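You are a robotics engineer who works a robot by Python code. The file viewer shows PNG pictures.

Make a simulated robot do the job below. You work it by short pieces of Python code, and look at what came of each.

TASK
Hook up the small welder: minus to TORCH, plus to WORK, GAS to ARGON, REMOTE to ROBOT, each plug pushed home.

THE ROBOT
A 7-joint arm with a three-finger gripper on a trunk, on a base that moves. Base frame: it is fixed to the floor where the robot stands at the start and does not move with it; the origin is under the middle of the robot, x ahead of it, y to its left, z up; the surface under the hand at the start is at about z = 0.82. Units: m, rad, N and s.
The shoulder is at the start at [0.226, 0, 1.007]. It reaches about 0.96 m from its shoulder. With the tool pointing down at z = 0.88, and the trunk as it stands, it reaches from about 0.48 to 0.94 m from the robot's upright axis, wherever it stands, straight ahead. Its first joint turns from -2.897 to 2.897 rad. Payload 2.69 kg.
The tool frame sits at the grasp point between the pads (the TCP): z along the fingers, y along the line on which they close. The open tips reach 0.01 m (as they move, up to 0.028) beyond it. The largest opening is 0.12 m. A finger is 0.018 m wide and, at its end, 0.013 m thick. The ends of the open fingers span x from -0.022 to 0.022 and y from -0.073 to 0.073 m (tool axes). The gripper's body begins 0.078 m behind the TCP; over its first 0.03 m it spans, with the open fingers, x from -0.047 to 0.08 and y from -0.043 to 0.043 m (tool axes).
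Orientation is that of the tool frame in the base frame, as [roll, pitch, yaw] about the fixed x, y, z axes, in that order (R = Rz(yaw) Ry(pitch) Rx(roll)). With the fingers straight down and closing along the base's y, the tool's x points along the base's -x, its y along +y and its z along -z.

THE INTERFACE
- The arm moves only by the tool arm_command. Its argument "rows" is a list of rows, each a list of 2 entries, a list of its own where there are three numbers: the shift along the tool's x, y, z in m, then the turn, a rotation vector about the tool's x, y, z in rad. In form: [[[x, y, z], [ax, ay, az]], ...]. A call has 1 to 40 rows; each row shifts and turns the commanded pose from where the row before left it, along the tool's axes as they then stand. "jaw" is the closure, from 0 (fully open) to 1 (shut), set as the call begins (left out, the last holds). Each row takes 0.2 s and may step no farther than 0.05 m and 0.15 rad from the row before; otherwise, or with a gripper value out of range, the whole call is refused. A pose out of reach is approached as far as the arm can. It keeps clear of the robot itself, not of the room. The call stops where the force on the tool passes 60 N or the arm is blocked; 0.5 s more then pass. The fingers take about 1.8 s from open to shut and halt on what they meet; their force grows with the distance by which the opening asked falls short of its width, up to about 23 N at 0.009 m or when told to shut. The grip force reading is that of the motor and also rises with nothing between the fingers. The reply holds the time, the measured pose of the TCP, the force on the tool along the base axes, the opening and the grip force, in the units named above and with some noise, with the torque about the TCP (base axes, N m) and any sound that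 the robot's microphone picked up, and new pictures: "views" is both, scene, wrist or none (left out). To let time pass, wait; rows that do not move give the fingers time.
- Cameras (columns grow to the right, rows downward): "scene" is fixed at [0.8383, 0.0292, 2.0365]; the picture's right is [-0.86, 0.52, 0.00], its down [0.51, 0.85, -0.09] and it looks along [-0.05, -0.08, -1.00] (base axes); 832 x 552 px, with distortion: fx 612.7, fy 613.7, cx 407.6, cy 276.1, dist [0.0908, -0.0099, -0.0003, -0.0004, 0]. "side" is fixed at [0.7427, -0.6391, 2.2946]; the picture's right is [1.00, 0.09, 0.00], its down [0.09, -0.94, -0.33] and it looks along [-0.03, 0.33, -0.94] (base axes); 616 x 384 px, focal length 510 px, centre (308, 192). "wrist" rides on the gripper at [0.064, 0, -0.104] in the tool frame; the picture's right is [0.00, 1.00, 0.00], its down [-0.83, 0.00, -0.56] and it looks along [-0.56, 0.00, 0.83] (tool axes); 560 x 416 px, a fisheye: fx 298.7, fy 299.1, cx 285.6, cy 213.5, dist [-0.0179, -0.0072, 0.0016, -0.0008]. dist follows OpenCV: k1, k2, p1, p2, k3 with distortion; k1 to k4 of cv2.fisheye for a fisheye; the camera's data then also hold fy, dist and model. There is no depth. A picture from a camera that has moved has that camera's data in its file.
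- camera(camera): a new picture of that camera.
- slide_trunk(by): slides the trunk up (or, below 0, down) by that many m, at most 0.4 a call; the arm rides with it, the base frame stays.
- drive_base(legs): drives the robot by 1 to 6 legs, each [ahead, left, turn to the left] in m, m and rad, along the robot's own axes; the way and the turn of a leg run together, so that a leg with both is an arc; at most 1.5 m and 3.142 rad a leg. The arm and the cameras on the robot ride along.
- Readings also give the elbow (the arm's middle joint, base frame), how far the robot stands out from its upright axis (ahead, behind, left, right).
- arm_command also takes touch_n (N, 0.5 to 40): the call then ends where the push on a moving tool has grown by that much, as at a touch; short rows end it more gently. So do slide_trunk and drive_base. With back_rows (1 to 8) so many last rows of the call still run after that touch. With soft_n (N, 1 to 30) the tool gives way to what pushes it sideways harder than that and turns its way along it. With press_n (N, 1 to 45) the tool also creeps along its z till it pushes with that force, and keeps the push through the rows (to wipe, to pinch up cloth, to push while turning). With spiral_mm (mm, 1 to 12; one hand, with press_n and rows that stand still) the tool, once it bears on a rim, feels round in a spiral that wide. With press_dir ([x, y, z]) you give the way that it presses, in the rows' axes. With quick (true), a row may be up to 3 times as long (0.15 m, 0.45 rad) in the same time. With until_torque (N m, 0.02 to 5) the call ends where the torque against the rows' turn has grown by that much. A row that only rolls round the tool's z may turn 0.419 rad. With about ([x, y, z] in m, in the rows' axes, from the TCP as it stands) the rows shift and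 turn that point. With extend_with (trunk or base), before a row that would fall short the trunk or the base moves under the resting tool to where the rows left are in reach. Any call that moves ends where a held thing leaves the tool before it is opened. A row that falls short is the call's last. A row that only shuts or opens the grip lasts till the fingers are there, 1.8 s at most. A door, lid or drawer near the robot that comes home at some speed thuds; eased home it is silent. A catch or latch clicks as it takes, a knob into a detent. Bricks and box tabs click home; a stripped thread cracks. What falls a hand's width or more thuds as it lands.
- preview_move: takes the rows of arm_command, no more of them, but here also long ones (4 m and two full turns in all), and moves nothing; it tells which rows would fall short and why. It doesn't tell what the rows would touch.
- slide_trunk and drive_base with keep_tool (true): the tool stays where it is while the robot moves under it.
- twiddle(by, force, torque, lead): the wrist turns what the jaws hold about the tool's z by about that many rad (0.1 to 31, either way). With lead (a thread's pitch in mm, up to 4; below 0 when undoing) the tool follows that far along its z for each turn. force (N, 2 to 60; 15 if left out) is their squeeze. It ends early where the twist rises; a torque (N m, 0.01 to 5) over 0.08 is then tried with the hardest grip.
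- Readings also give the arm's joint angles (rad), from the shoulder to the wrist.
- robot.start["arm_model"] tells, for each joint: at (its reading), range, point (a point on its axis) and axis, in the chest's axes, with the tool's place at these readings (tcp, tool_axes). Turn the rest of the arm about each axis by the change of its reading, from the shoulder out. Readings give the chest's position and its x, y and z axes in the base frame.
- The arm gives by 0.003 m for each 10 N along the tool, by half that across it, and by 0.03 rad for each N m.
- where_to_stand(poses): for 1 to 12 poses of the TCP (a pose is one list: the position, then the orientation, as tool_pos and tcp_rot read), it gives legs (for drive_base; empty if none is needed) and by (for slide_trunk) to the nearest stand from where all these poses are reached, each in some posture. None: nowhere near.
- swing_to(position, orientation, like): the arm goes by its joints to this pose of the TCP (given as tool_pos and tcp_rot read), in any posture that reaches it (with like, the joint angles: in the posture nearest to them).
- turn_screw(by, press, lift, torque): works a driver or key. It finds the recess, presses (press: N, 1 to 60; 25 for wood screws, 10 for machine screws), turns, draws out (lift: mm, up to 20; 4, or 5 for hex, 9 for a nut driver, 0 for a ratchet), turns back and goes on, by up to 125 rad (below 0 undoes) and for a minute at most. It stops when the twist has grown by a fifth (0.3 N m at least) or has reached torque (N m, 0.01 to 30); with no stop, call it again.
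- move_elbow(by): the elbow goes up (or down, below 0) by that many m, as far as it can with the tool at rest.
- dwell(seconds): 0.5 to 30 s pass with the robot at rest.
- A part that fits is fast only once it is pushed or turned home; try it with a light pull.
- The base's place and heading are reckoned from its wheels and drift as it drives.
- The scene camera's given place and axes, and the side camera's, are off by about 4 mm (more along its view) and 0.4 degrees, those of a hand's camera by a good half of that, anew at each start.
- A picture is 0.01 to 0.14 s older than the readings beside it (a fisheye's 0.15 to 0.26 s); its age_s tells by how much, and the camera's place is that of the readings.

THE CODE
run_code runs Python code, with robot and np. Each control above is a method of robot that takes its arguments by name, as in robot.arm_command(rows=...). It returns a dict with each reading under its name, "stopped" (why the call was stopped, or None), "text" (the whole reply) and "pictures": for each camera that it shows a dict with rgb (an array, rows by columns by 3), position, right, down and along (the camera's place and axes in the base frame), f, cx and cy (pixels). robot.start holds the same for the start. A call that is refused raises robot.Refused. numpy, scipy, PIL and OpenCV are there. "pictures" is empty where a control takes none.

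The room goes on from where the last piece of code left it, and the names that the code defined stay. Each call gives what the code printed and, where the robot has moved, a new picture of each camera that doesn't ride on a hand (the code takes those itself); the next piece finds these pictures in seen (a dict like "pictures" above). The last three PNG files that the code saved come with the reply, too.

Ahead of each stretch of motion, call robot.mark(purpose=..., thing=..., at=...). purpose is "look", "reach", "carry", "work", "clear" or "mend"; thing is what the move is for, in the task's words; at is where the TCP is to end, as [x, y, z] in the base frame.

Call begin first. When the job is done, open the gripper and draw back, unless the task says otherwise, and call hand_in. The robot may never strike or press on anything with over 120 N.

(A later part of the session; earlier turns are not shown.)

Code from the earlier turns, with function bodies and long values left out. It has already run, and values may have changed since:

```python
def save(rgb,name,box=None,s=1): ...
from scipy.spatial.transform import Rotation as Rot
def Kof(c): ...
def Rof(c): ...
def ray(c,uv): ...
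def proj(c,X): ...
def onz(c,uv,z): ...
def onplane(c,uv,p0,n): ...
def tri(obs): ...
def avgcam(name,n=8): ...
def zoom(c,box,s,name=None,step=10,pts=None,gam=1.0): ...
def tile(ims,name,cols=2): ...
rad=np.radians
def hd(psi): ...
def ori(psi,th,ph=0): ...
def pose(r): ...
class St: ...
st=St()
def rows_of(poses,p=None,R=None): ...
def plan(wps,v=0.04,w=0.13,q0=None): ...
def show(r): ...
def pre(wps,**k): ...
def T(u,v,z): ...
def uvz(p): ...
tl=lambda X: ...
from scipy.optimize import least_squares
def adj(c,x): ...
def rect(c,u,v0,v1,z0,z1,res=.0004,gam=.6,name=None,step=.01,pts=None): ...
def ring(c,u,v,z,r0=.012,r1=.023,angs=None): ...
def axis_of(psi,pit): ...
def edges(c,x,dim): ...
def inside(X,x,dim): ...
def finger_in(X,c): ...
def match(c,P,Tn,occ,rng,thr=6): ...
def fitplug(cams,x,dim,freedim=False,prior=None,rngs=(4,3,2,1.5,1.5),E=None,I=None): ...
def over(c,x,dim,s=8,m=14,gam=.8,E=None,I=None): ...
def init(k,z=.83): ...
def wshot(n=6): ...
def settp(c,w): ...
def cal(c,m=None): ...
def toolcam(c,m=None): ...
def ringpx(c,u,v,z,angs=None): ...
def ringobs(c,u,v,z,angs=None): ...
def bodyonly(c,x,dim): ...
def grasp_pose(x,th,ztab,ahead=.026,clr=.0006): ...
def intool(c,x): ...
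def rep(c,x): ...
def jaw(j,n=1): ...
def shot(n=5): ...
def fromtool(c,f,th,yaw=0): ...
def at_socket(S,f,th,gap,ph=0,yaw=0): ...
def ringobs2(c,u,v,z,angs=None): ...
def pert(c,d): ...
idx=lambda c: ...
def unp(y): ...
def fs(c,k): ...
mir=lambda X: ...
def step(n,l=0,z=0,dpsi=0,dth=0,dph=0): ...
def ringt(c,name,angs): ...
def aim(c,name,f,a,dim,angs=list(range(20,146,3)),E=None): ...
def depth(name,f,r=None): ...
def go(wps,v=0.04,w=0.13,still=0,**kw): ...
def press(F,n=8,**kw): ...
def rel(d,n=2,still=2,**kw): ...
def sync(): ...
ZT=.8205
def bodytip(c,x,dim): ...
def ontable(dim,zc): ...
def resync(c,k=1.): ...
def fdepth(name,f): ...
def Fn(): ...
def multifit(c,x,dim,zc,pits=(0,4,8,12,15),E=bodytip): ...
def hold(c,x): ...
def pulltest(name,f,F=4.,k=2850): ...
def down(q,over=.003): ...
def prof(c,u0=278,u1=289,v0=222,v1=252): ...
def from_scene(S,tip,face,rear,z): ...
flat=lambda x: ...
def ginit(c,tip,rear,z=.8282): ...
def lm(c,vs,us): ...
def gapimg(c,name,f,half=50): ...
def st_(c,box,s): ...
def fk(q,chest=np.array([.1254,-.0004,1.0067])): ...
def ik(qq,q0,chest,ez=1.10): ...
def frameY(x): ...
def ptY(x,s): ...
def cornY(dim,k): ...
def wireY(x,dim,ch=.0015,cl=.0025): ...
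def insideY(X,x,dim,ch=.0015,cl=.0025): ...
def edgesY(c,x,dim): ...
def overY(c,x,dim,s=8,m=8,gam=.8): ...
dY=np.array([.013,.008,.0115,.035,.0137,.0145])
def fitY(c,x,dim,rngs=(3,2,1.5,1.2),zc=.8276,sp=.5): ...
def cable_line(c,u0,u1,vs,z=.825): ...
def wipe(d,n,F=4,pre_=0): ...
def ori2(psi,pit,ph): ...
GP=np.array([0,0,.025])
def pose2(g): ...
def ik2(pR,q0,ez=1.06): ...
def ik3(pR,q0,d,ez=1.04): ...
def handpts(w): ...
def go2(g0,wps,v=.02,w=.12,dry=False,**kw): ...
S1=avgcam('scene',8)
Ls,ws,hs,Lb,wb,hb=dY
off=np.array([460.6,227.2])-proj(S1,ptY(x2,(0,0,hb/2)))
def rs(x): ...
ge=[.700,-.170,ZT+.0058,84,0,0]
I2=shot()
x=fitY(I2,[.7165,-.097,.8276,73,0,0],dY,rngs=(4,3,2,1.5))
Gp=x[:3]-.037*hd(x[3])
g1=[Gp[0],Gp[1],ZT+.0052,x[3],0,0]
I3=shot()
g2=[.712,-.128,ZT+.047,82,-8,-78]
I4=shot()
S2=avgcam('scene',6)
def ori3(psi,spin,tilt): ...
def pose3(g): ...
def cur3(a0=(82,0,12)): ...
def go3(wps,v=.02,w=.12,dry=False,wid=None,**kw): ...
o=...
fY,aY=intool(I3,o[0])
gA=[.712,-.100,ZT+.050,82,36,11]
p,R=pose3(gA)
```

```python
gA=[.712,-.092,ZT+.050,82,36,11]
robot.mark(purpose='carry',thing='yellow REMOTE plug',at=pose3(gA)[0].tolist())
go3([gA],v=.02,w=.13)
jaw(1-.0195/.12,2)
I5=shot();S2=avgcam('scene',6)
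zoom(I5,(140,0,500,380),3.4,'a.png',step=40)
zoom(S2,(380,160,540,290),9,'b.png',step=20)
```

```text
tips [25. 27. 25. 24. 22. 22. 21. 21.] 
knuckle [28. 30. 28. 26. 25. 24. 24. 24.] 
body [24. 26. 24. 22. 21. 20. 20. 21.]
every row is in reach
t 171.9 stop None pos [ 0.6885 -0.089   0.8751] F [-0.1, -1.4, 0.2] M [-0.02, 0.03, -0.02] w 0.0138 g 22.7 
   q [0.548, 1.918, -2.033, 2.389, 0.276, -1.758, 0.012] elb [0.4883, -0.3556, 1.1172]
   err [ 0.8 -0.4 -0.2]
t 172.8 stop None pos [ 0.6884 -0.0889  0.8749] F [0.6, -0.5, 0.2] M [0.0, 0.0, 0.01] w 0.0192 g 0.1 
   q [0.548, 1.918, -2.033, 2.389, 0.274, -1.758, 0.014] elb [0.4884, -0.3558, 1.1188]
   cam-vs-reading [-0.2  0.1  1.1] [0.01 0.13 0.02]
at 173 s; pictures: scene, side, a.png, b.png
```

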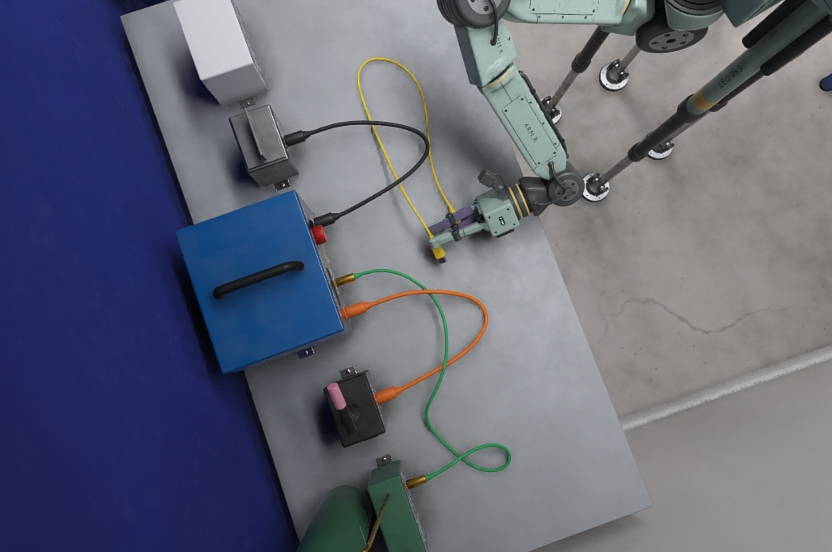

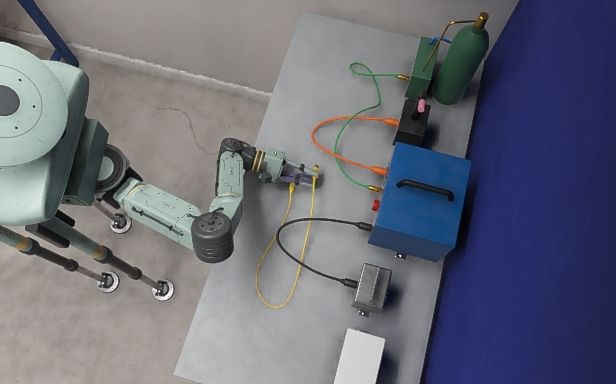

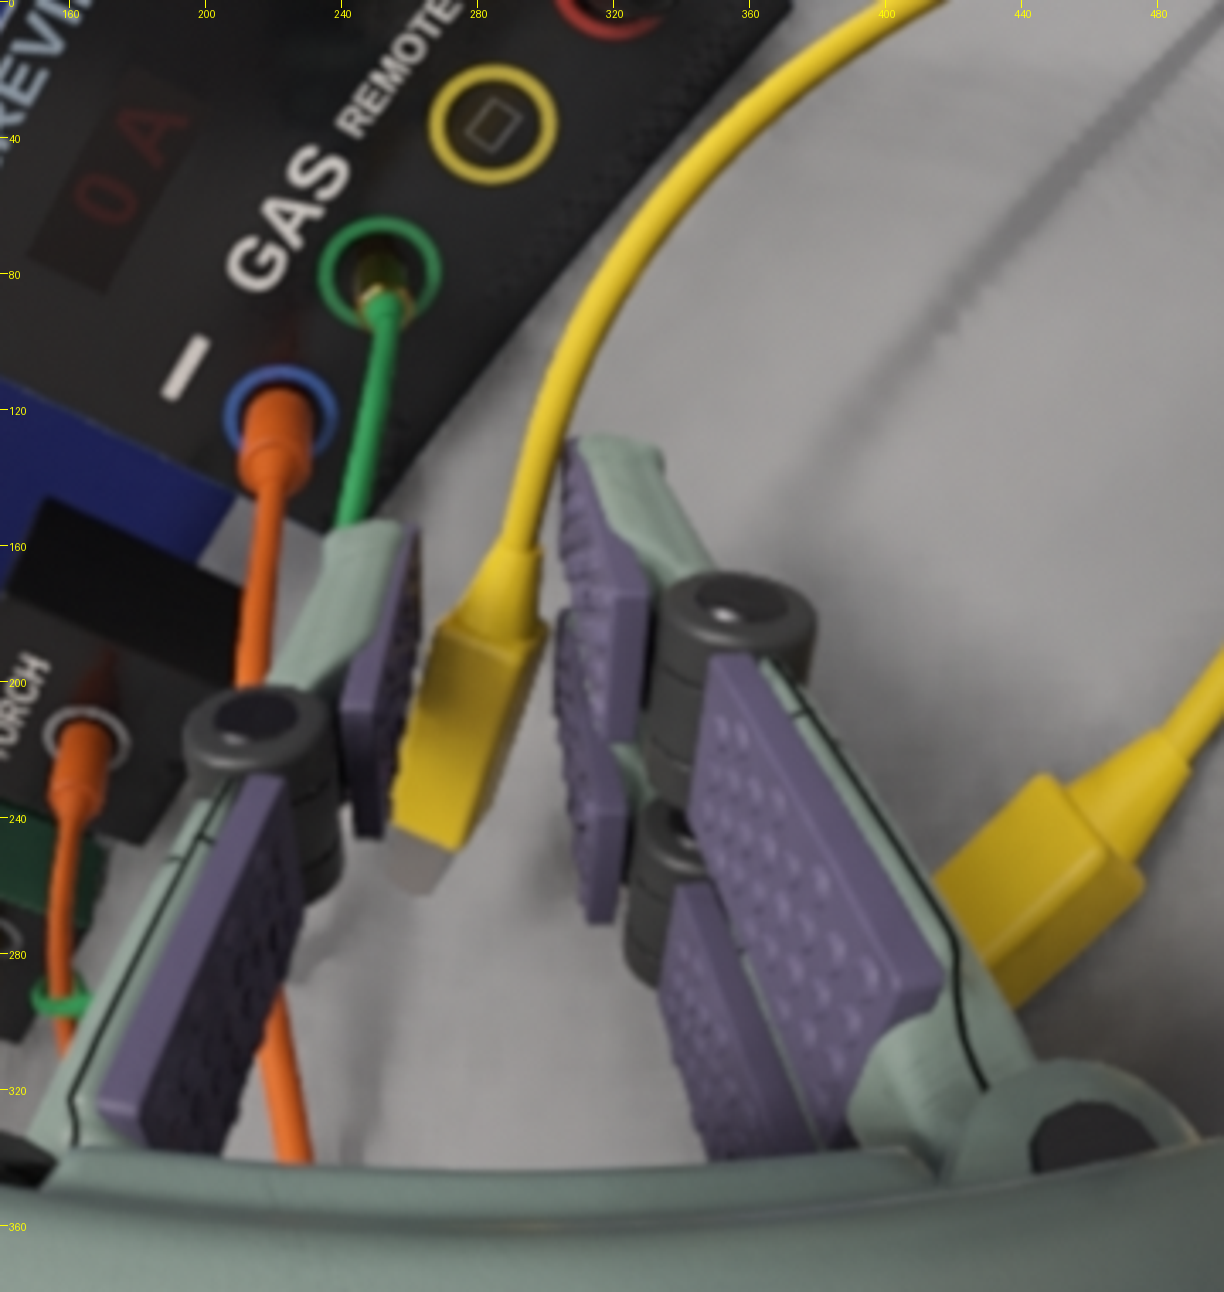

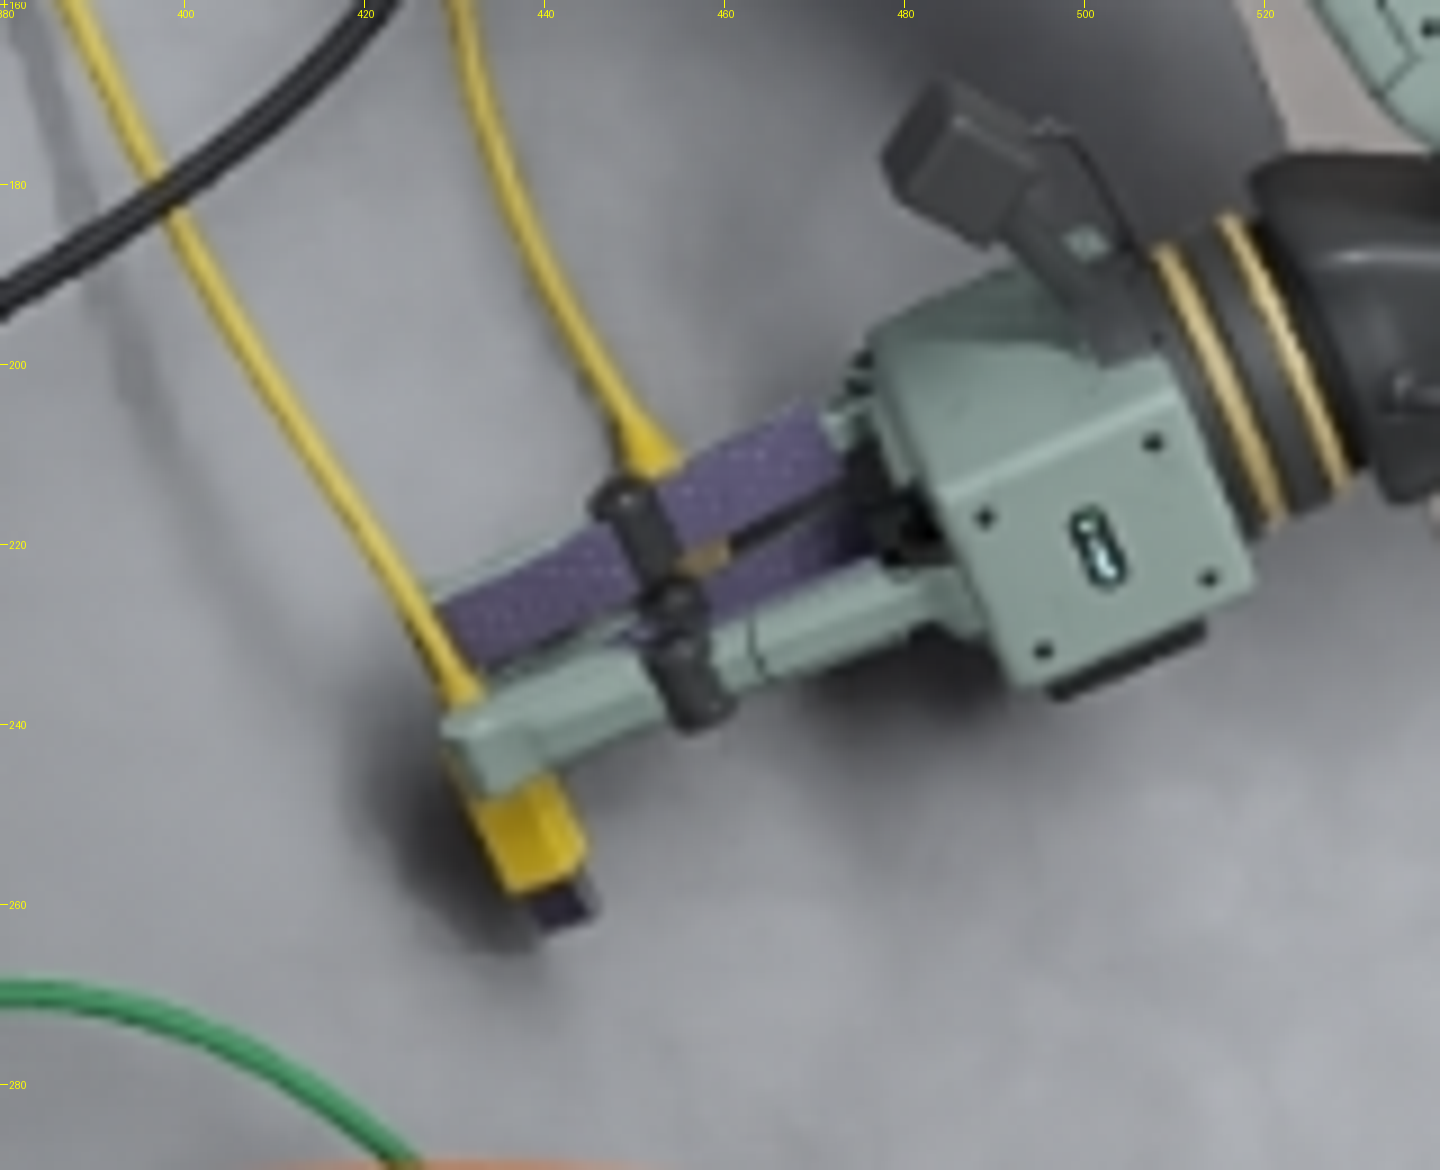

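```python
c=cal(I5)
# original top face (+u) faces the hand; left(+l) = +y tool = lower
ow=[((-Lb,wb/2,hb/2),(292,192.5)),((-Lb,-wb/2,hb/2),(267.5,182.5)),((0,wb/2,hb/2),(275.5,250)),((0,-wb/2,hb/2),(254.5,241)),((-Lb,wb/2,-hb/2),(300.5,183.5))]
os_=[((0,-wb/2,hb/2),(441.5,256.3)),((0,-wb/2,-hb/2),(436.3,258.7)),((0,wb/2,hb/2),(444.8,253.8))]
def rs(x): return np.r_[np.concatenate([proj(c,ptY(x,p))-u for p,u in ow]),.7*np.concatenate([proj(S2,ptY(x,p))+off-u for p,u in os_])]
o=least_squares(rs,[.71,-.06,.855,82,-20,-50],x_scale=[.001]*3+[1]*3);x=o.x;print(x.round(4),o.fun.round(1))
p,R=I5['tp'];print('face in tool',R.T@(x[:3]-p),'rear',R.T@(ptY(x,(-Lb,0,0))-p),'cone end',R.T@(ptY(x,(-.049,0,0))-p));print('frame in tool',frameY(x)@R)
for s in(-.028,):
    for i,j in[(-1,1),(-1,-1),(1,-1),(1,1)]:print(i,j,R.T@(ptY(x,(s,i*wb/2,j*hb/2))-p))
I5b=shot()
tile([zoom(I5,(235,120,325,275),8,pts=proj(c,edgesY(c,x,dY)[0])),zoom(I5b,(235,120,325,275),8)],'a.png')
```

```text
[  0.7134  -0.0561   0.8541  89.3617 -21.5789 -55.1335] [ 0.7  0.  -1.4 -0.2  0.9  1.1 -1.4 -0.1  1.5 -1.   0.4  1.5 -0.4  1.3 -0.5  1. ]
face in tool [-0.0392 -0.0072  0.0239] rear [-0.0051  0.0006  0.0257] cone end [0.0085 0.0038 0.0264]
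frame in tool [[-0.9734 -0.2237 -0.0502]
 [-0.1904  0.9106 -0.3667]
 [ 0.1277 -0.3474 -0.929 ]]
-1 1 [-0.0097 -0.0097  0.0211]
-1 -1 [-0.0116 -0.0046  0.0346]
1 -1 [-0.0142  0.0078  0.0295]
1 1 [-0.0123  0.0028  0.0161]
   cam-vs-reading [-0.2  0.1  1.1] [0.01 0.13 0.02]
at 173 s; pictures: a.png
```

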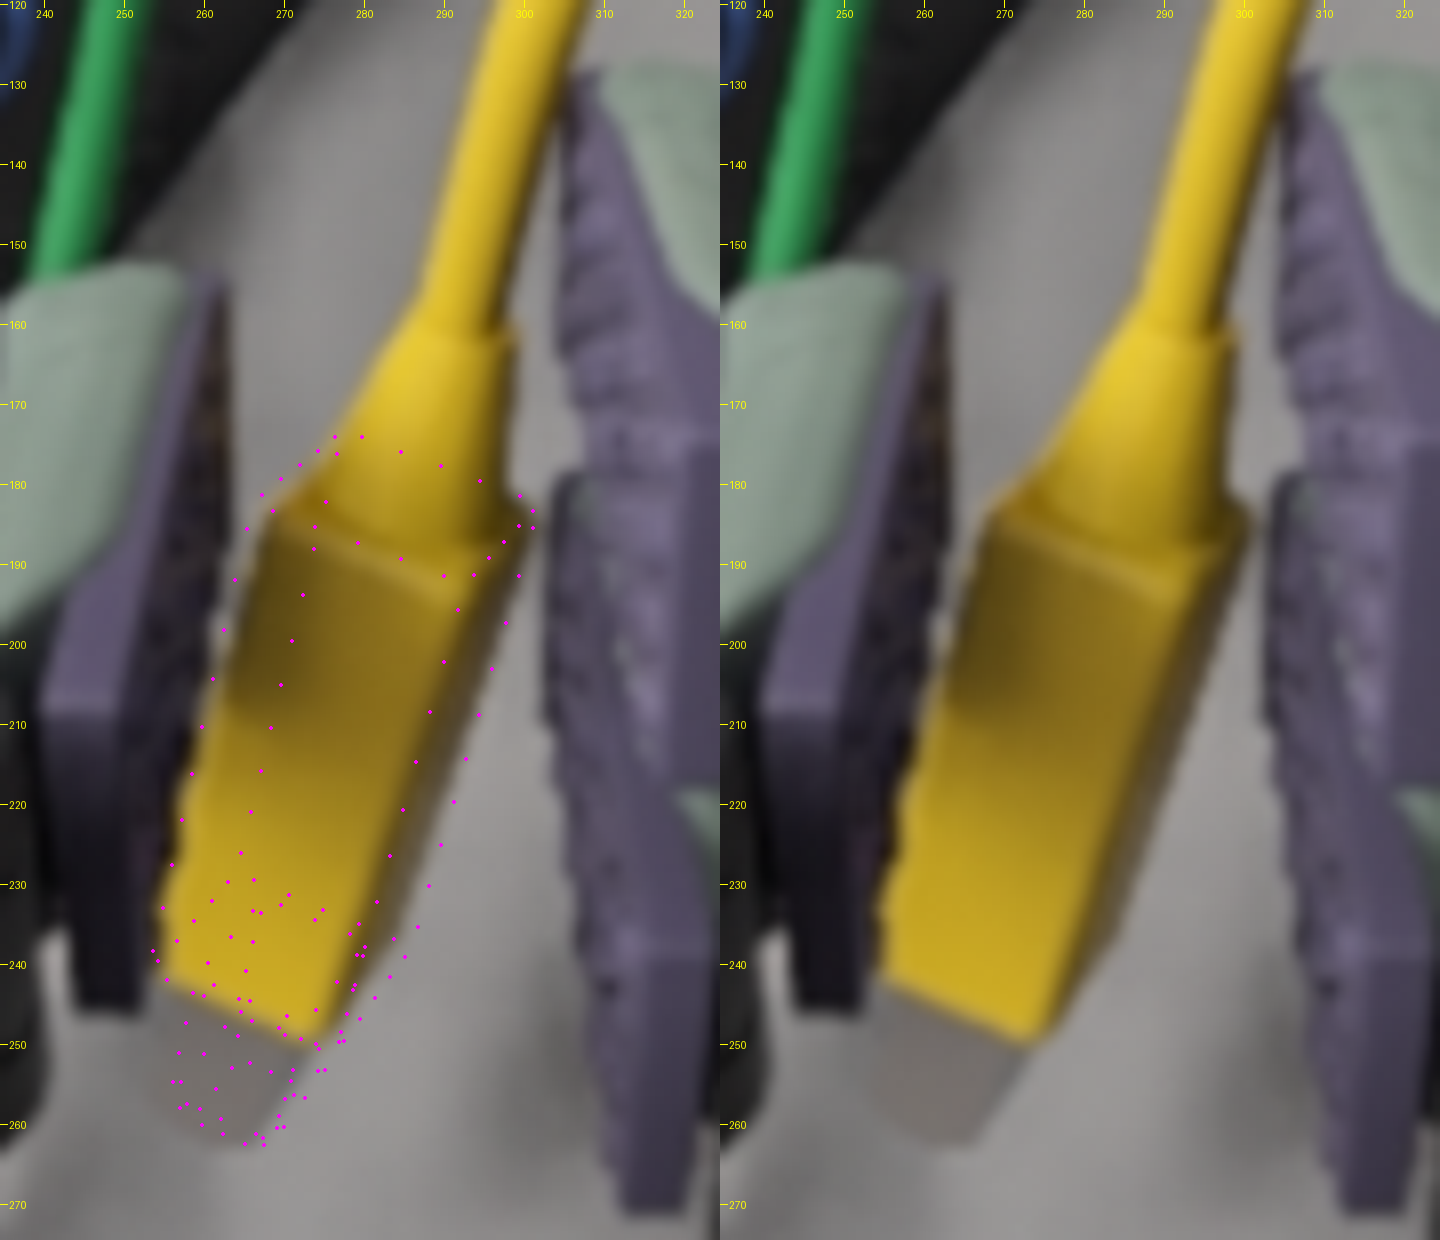

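```python
S2=avgcam('scene',14);D2=avgcam('side',14);I5=shot(12);c=cal(I5)
for z0 in(-.003,0):
    x0=x.copy();x0[:3]+=z0*R[:,2]+z0*-.5*R[:,0];x0[5]=-50
    o=fitplug([c],x0,dY,E=edgesY,I=insideY,rngs=(2.5,2,1.5,1.2),prior=lambda y:(y[:3]-x0[:3])/.004);y=o[0]
    print(y.round(4),o[2],'face',R.T@(y[:3]-p),'rear',R.T@(ptY(y,(-Lb,0,0))-p),'cone',R.T@(ptY(y,(-.049,0,0))-p),'\n',frameY(y)@R)
tile([zoom(S2,(412,210,456,268),19,gam=.8),zoom(I5,(235,120,325,275),7,pts=proj(c,edgesY(c,y,dY)[0]))],'a.png')
zoom(D2,(295,155,330,195),25,'b.png')
```

```text
cam-vs-reading [-0.2  0.1  1.1] [0.01 0.13 0.02]
[  0.7163  -0.0536   0.8532  88.4131 -19.6072 -55.0243] 0.27 face [-0.0418 -0.0085  0.0265] rear [-0.008   0.0005  0.028 ] cone [0.0055 0.0042 0.0286] 
 [[-0.9647 -0.2597 -0.0429]
 [-0.2253  0.899  -0.3756]
 [ 0.1361 -0.3527 -0.9258]]
[  0.7167  -0.0534   0.853   92.7273 -17.4871 -53.4397] 0.23 face [-0.0421 -0.0086  0.0269] rear [-0.0087  0.0011  0.0311] cone [0.0046 0.005  0.0328] 
 [[-0.9534 -0.2765 -0.1207]
 [-0.2134  0.9008 -0.3781]
 [ 0.2133 -0.3347 -0.9179]]
at 173 s; pictures: a.png, b.png
```

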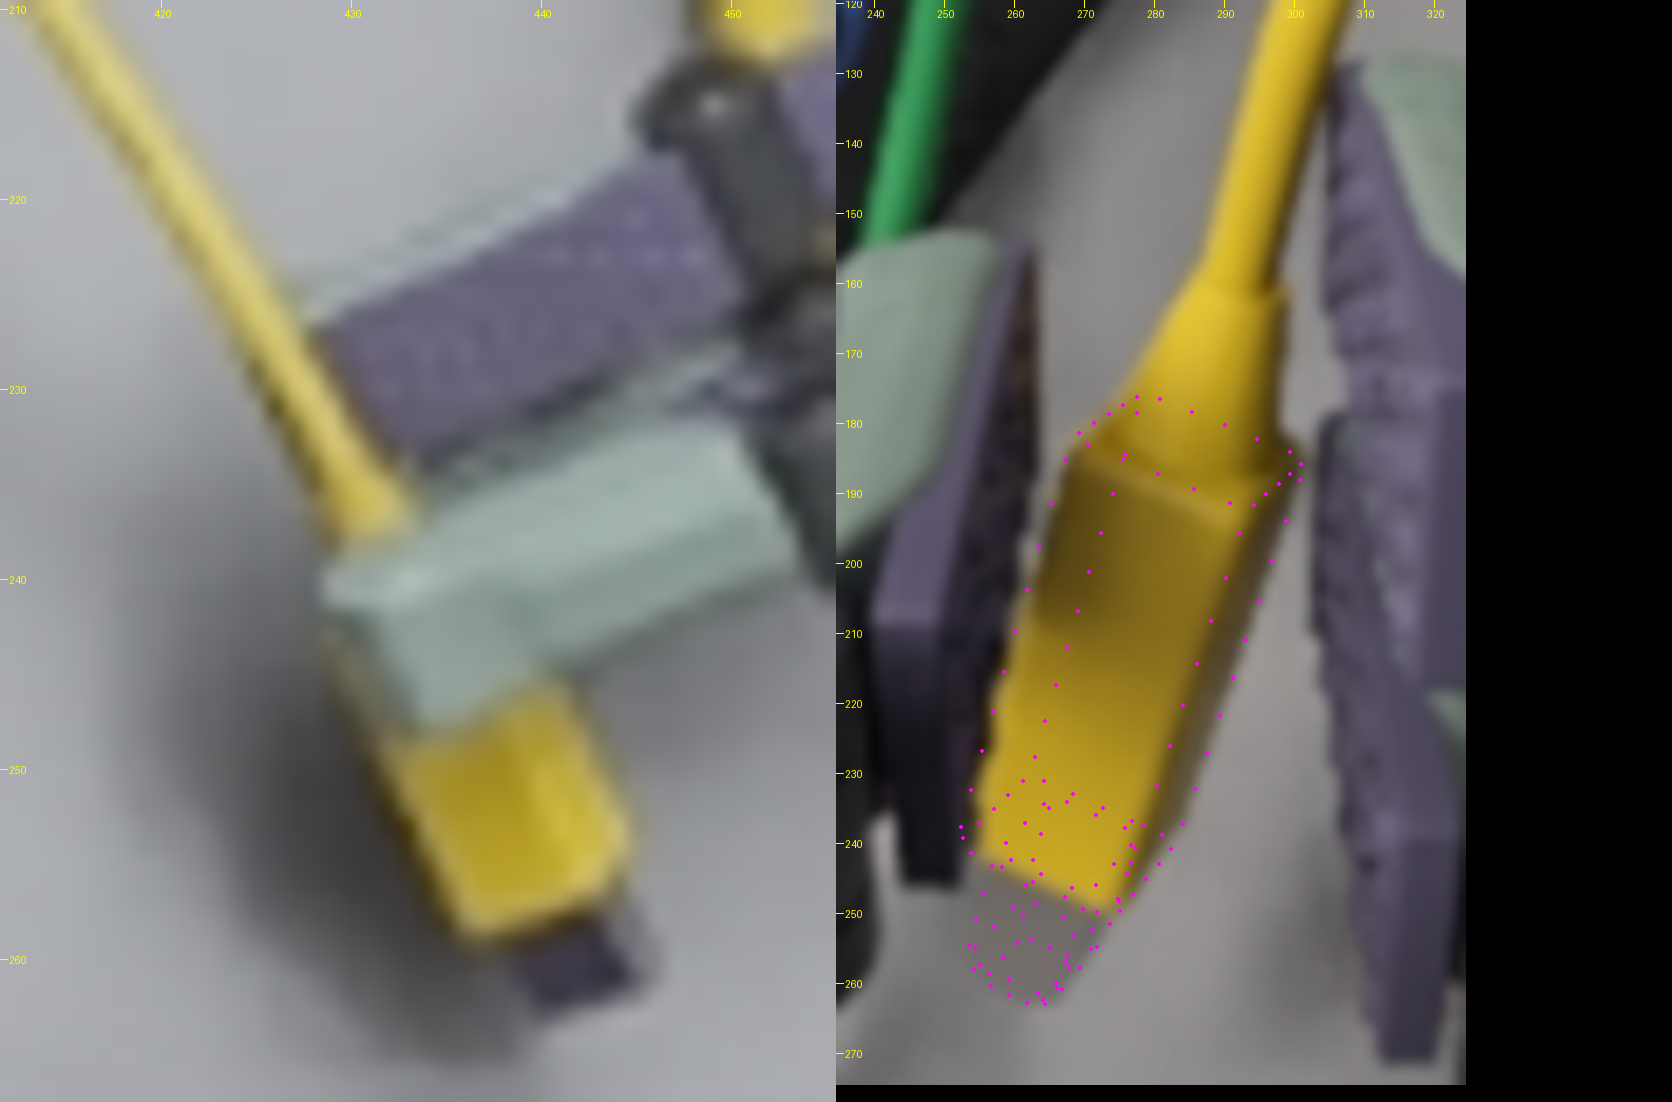

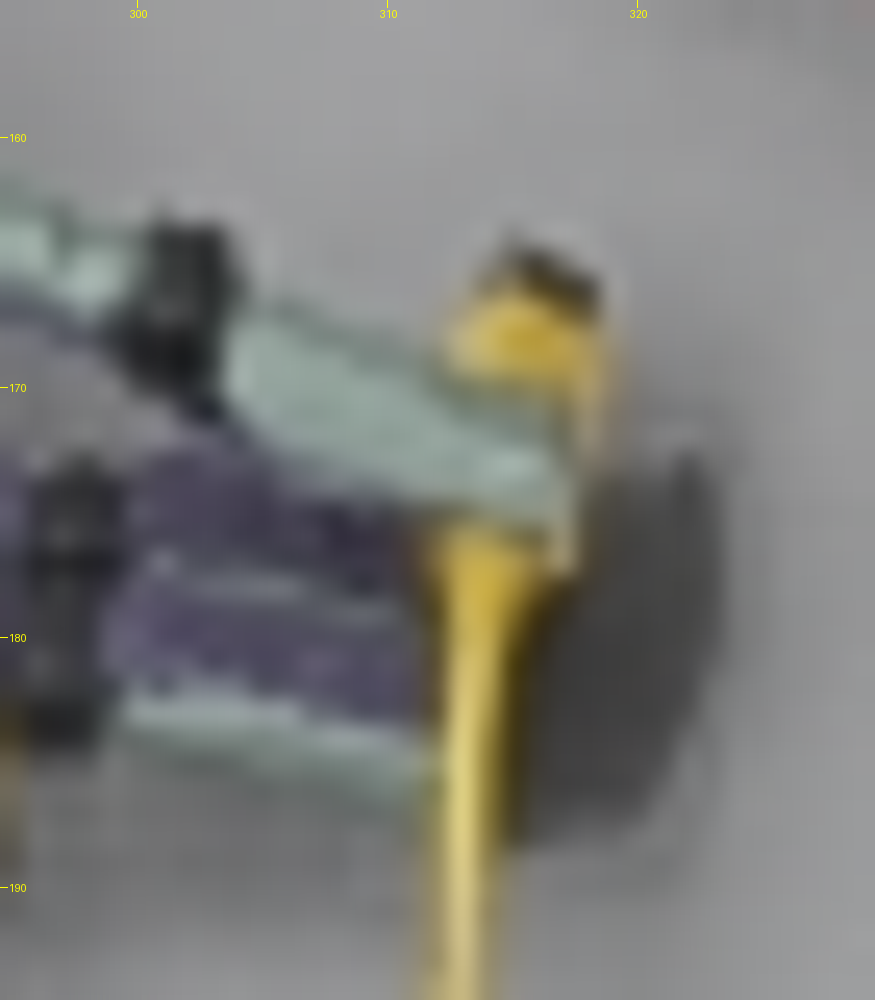

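```python
gB=[.714,-.099,ZT+.074,84,33,-4]
robot.mark(purpose='work',thing='yellow REMOTE plug',at=pose3(gB)[0].tolist())
r=go3([gB],v=.008,w=.07)
if r:
    jaw(1-.028/.12,3)
I6=shot();S2=avgcam('scene',8)
zoom(I6,(140,0,500,380),3.4,'a.png',step=40)
zoom(S2,(400,190,480,280),14,'b.png',step=20)
```

```text
tips [20. 25. 31. 36. 42. 43.] 
knuckle [22. 24. 26. 29. 31. 32.] 
body [20. 19. 18. 17. 14. 13.]
every row is in reach
t 174.6 stop None pos [ 0.69   -0.0961  0.8924] F [0.1, 0.2, 0.2] M [0.02, 0.01, -0.01] w 0.0192 g 0.6 
   q [0.55, 1.829, -2.149, 2.37, -0.096, -1.901, 0.023] elb [0.4955, -0.3661, 1.0837]
   err [ 0.8  0.3 -0.4]
t 175.5 stop None pos [ 0.69   -0.0961  0.8923] F [0.1, 0.2, -0.5] M [0.01, -0.03, 0.0] w 0.0284 g 0.5 
   q [0.55, 1.829, -2.149, 2.37, -0.096, -1.901, 0.023] elb [0.4934, -0.3625, 1.0837]
   cam-vs-reading [-1.1  0.1 -0.8] [ 0.05 -0.02 -0.04]
at 176 s; pictures: scene, side, a.png, b.png
```

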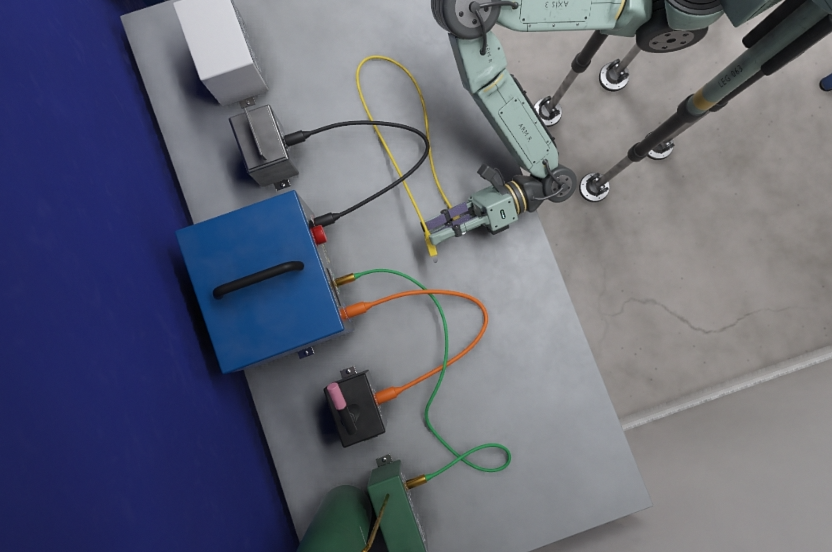

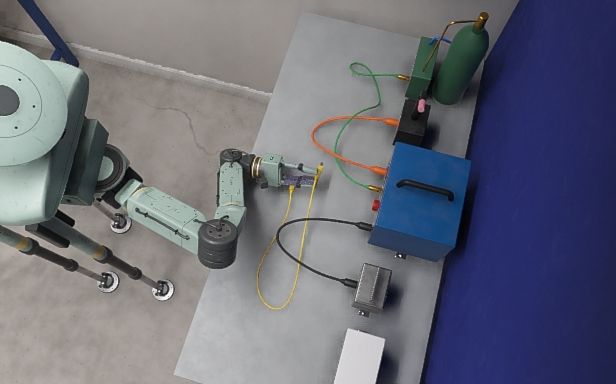

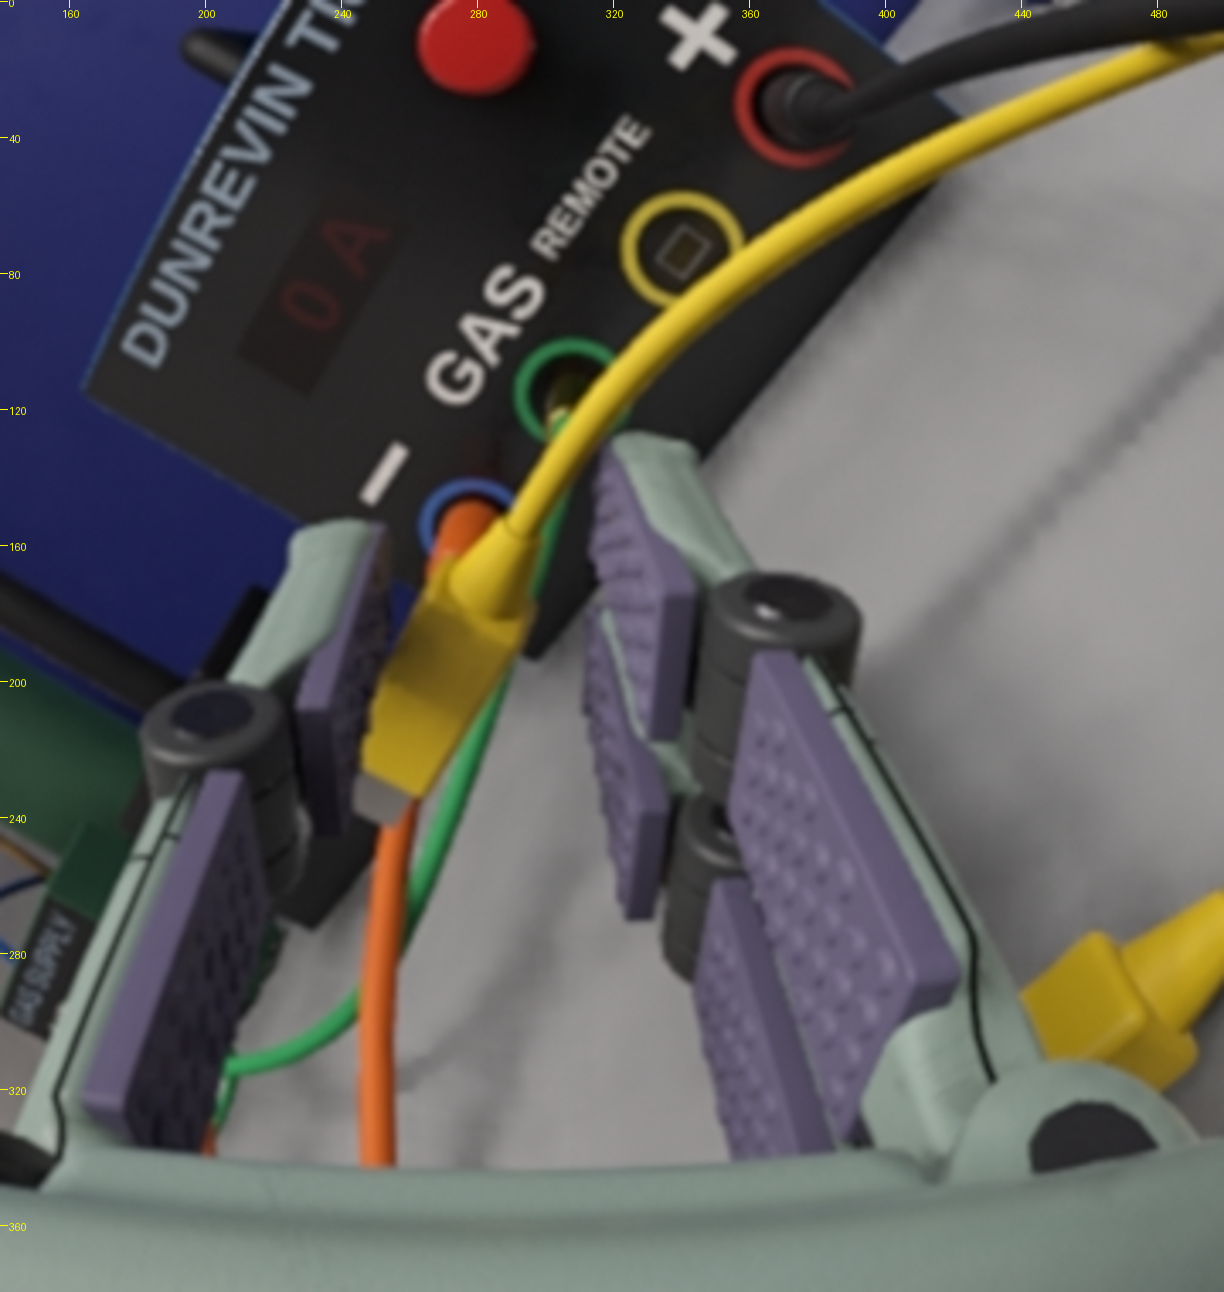

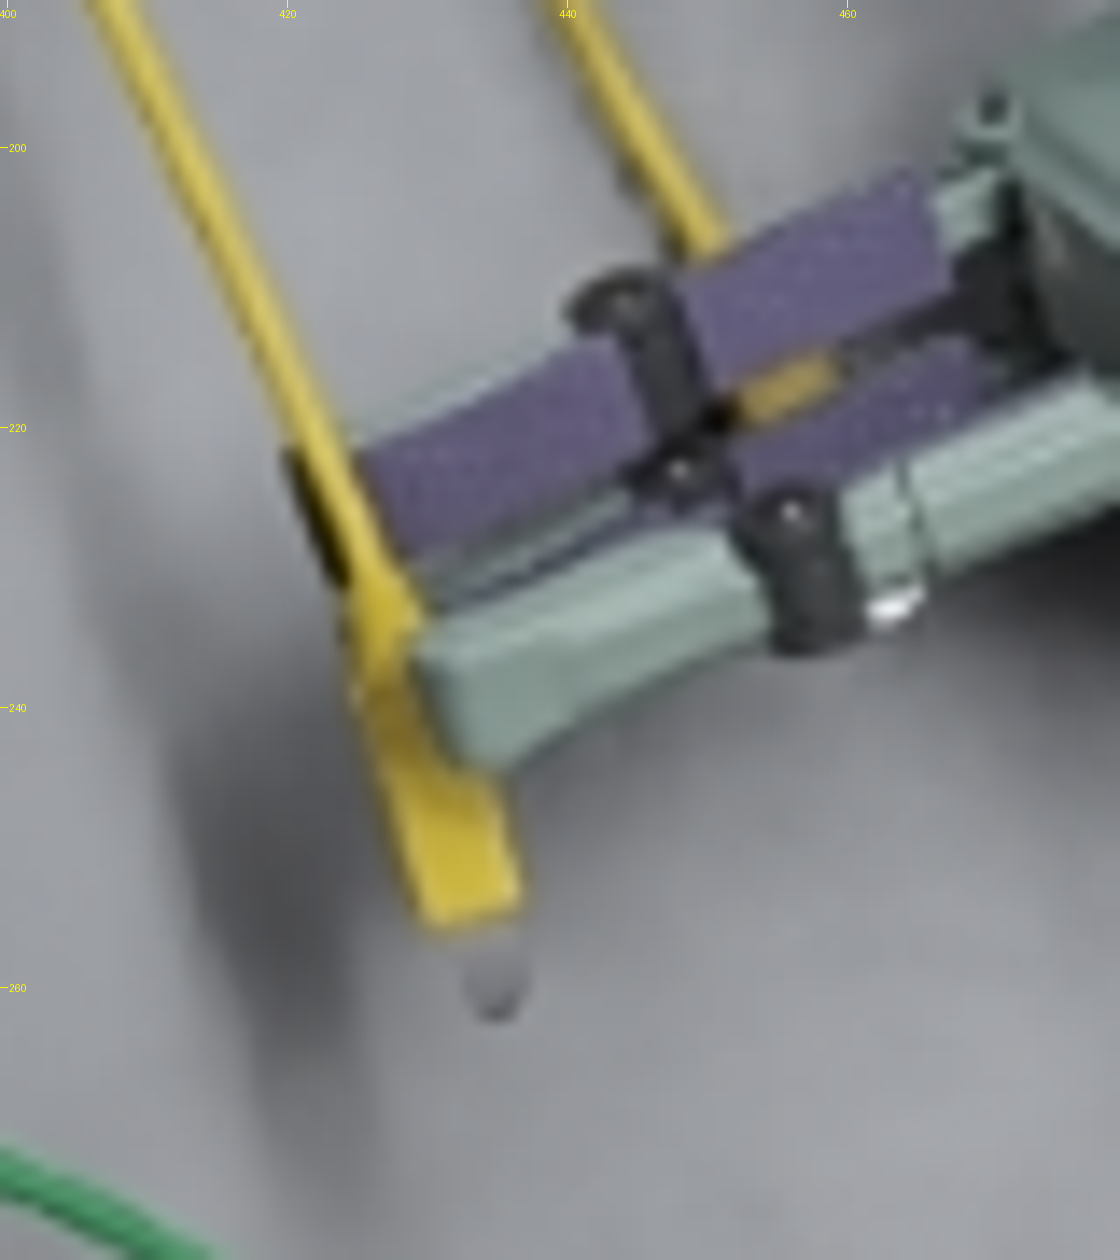

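```python
I6=shot(12);c=cal(I6);p,R=I6['tp'];S2=avgcam('scene',14)
ow=[((-Lb,wb/2,hb/2),(268.5,172)),((-Lb,wb/2,-hb/2),(291.5,190.5)),((0,wb/2,hb/2),(245,221)),((0,wb/2,-hb/2),(263,235))]
os_=[((0,-wb/2,hb/2),(429.8,256.2)),((0,wb/2,hb/2),(437,254.5))]
fing=np.array([p+R@q for q in([.022,.0142,.0278],[.004,.0142,.0278],[.009,-.0142,.0278],[-.009,-.0142,.0278],[.009,-.027,.0278],[-.009,-.027,.0278])])
def rs(x): return np.r_[np.concatenate([proj(c,ptY(x,p))-u for p,u in ow]),np.concatenate([proj(S2,ptY(x,p))+off-u for p,u in os_])]
o=least_squares(rs,[.72,-.06,.89,75,-5,0],x_scale=[.001]*3+[1]*3);x=o.x;print(x.round(4),o.fun.round(1))
def rp(y): print(y.round(4),'face',R.T@(y[:3]-p),'rear',R.T@(ptY(y,(-Lb,0,0))-p),'cone',R.T@(ptY(y,(-.049,0,0))-p),'\n',frameY(y)@R)
rp(x)
o=fitplug([c],x,dY,E=edgesY,I=insideY,rngs=(2,1.5,1.2),prior=lambda y:np.r_[(y[:3]-x[:3])/.002,(y[3]-x[3])/3]);y=o[0];rp(y)
tile([zoom(S2,(412,210,452,268),19,gam=.8,pts=np.r_[proj(S2,fing),proj(S2,np.array(wireY(y,dY)).reshape(-1,3))]+off),zoom(I6,(235,110,330,260),7.5,pts=np.r_[proj(c,edgesY(c,y,dY)[0]),proj(c,fing)])],'a.png')
```

```text
cam-vs-reading [-1.1  0.1 -0.8] [ 0.05 -0.02 -0.04]
[ 0.7244 -0.0652  0.8864 73.8323 -7.9598 22.9632] [-0.6 -0.3  0.5  0.  -1.3 -1.1  1.1  1.9 -0.9 -0.2 -1.4 -0.1]
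[ 0.7244 -0.0652  0.8864 73.8323 -7.9598 22.9632] face [-0.033  -0.0125  0.0309] rear [-0.0015  0.0017  0.0253] cone [0.0111 0.0074 0.0231] 
 [[-0.8998 -0.4056  0.1607]
 [ 0.0632 -0.4858 -0.8718]
 [ 0.4316 -0.7743  0.4627]]
[ 0.7239 -0.0654  0.8865 73.9207 -7.7797 24.5138] face [-0.0327 -0.0124  0.0305] rear [-0.0013  0.0019  0.0249] cone [0.0113 0.0076 0.0227] 
 [[-0.8987 -0.4086  0.1595]
 [ 0.0772 -0.5053 -0.8595]
 [ 0.4318 -0.7601  0.4856]]
at 176 s; pictures: a.png
```

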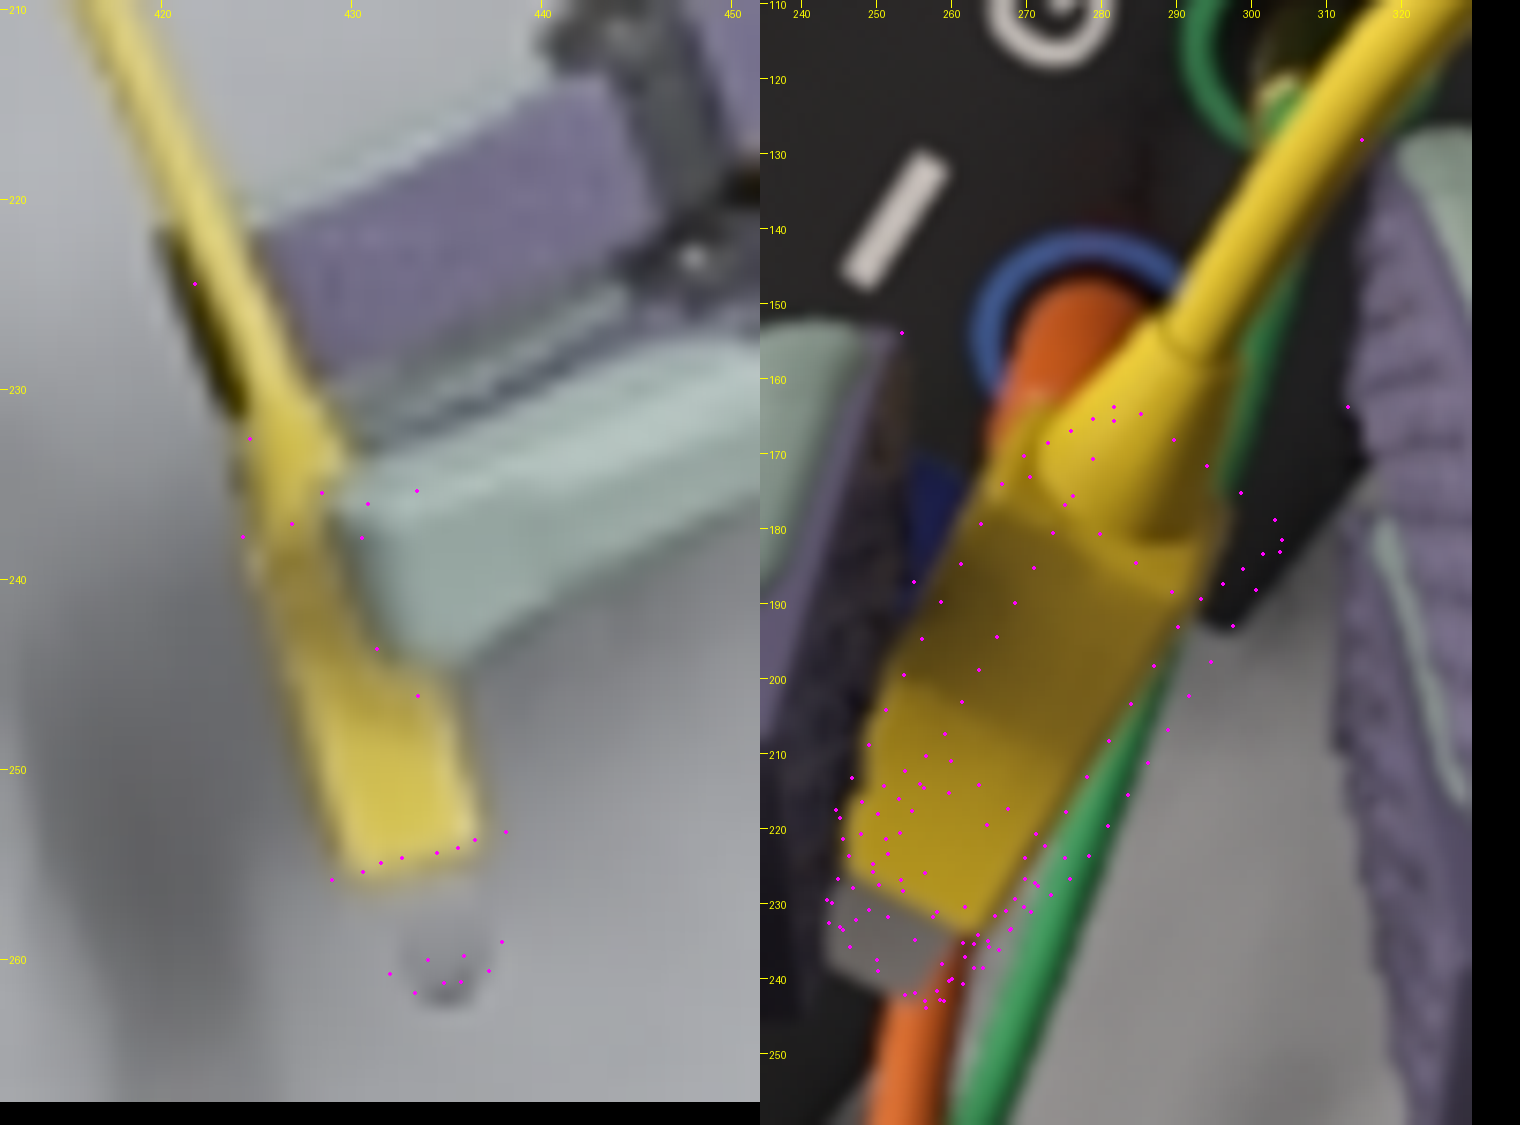

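```python
RC=np.array([.022,.0142,.023]);Xc=st.p+st.R@RC;print(Xc-[0,0,ZT])
ang=(81,18,0);Rn=ori3(*ang);Xn=Xc+[-.010,-.002,-.013];gC=np.r_[Xn-Rn@RC+Rn@GP,ang];print(gC,ik3(pose3(gC),np.array(st.r['joint angles']),[0,0],1.085))
robot.mark(purpose='work',thing='yellow REMOTE plug',at=pose3(gC)[0].tolist())
r=go3([gC],v=.006,w=.06)
I7=shot(8);S2=avgcam('scene',10)
zoom(I7,(140,0,500,380),3.4,'a.png',step=40)
zoom(S2,(400,190,480,280),14,'b.png',step=20)
```

```text
[ 0.7093 -0.1248  0.0739]
[ 0.7052 -0.1021  0.8881 81.     18.      0.    ] [ 0.54  1.83 -2.11  2.39  0.02 -1.93  0.29]
tips [39. 38. 37. 37. 36. 35. 35.] 
knuckle [28. 27. 27. 27. 27. 27. 27.] 
body [14. 14. 15. 16. 17. 18. 19.]
every row is in reach
t 177.6 stop None pos [ 0.6827 -0.0992  0.8864] F [0.4, 0.4, 0.1] M [-0.02, 0.03, 0.02] w 0.0284 g 0.2 
   q [0.595, 1.73, -2.046, 2.391, -0.065, -1.929, 0.162] elb [0.4942, -0.3803, 1.0483]
   err [ 2.2 -1.  -1.7]
   cam-vs-reading [-1.9  2.   1.4] [-0.08 -0.01 -0.02]
at 178 s; pictures: scene, side, a.png, b.png
```

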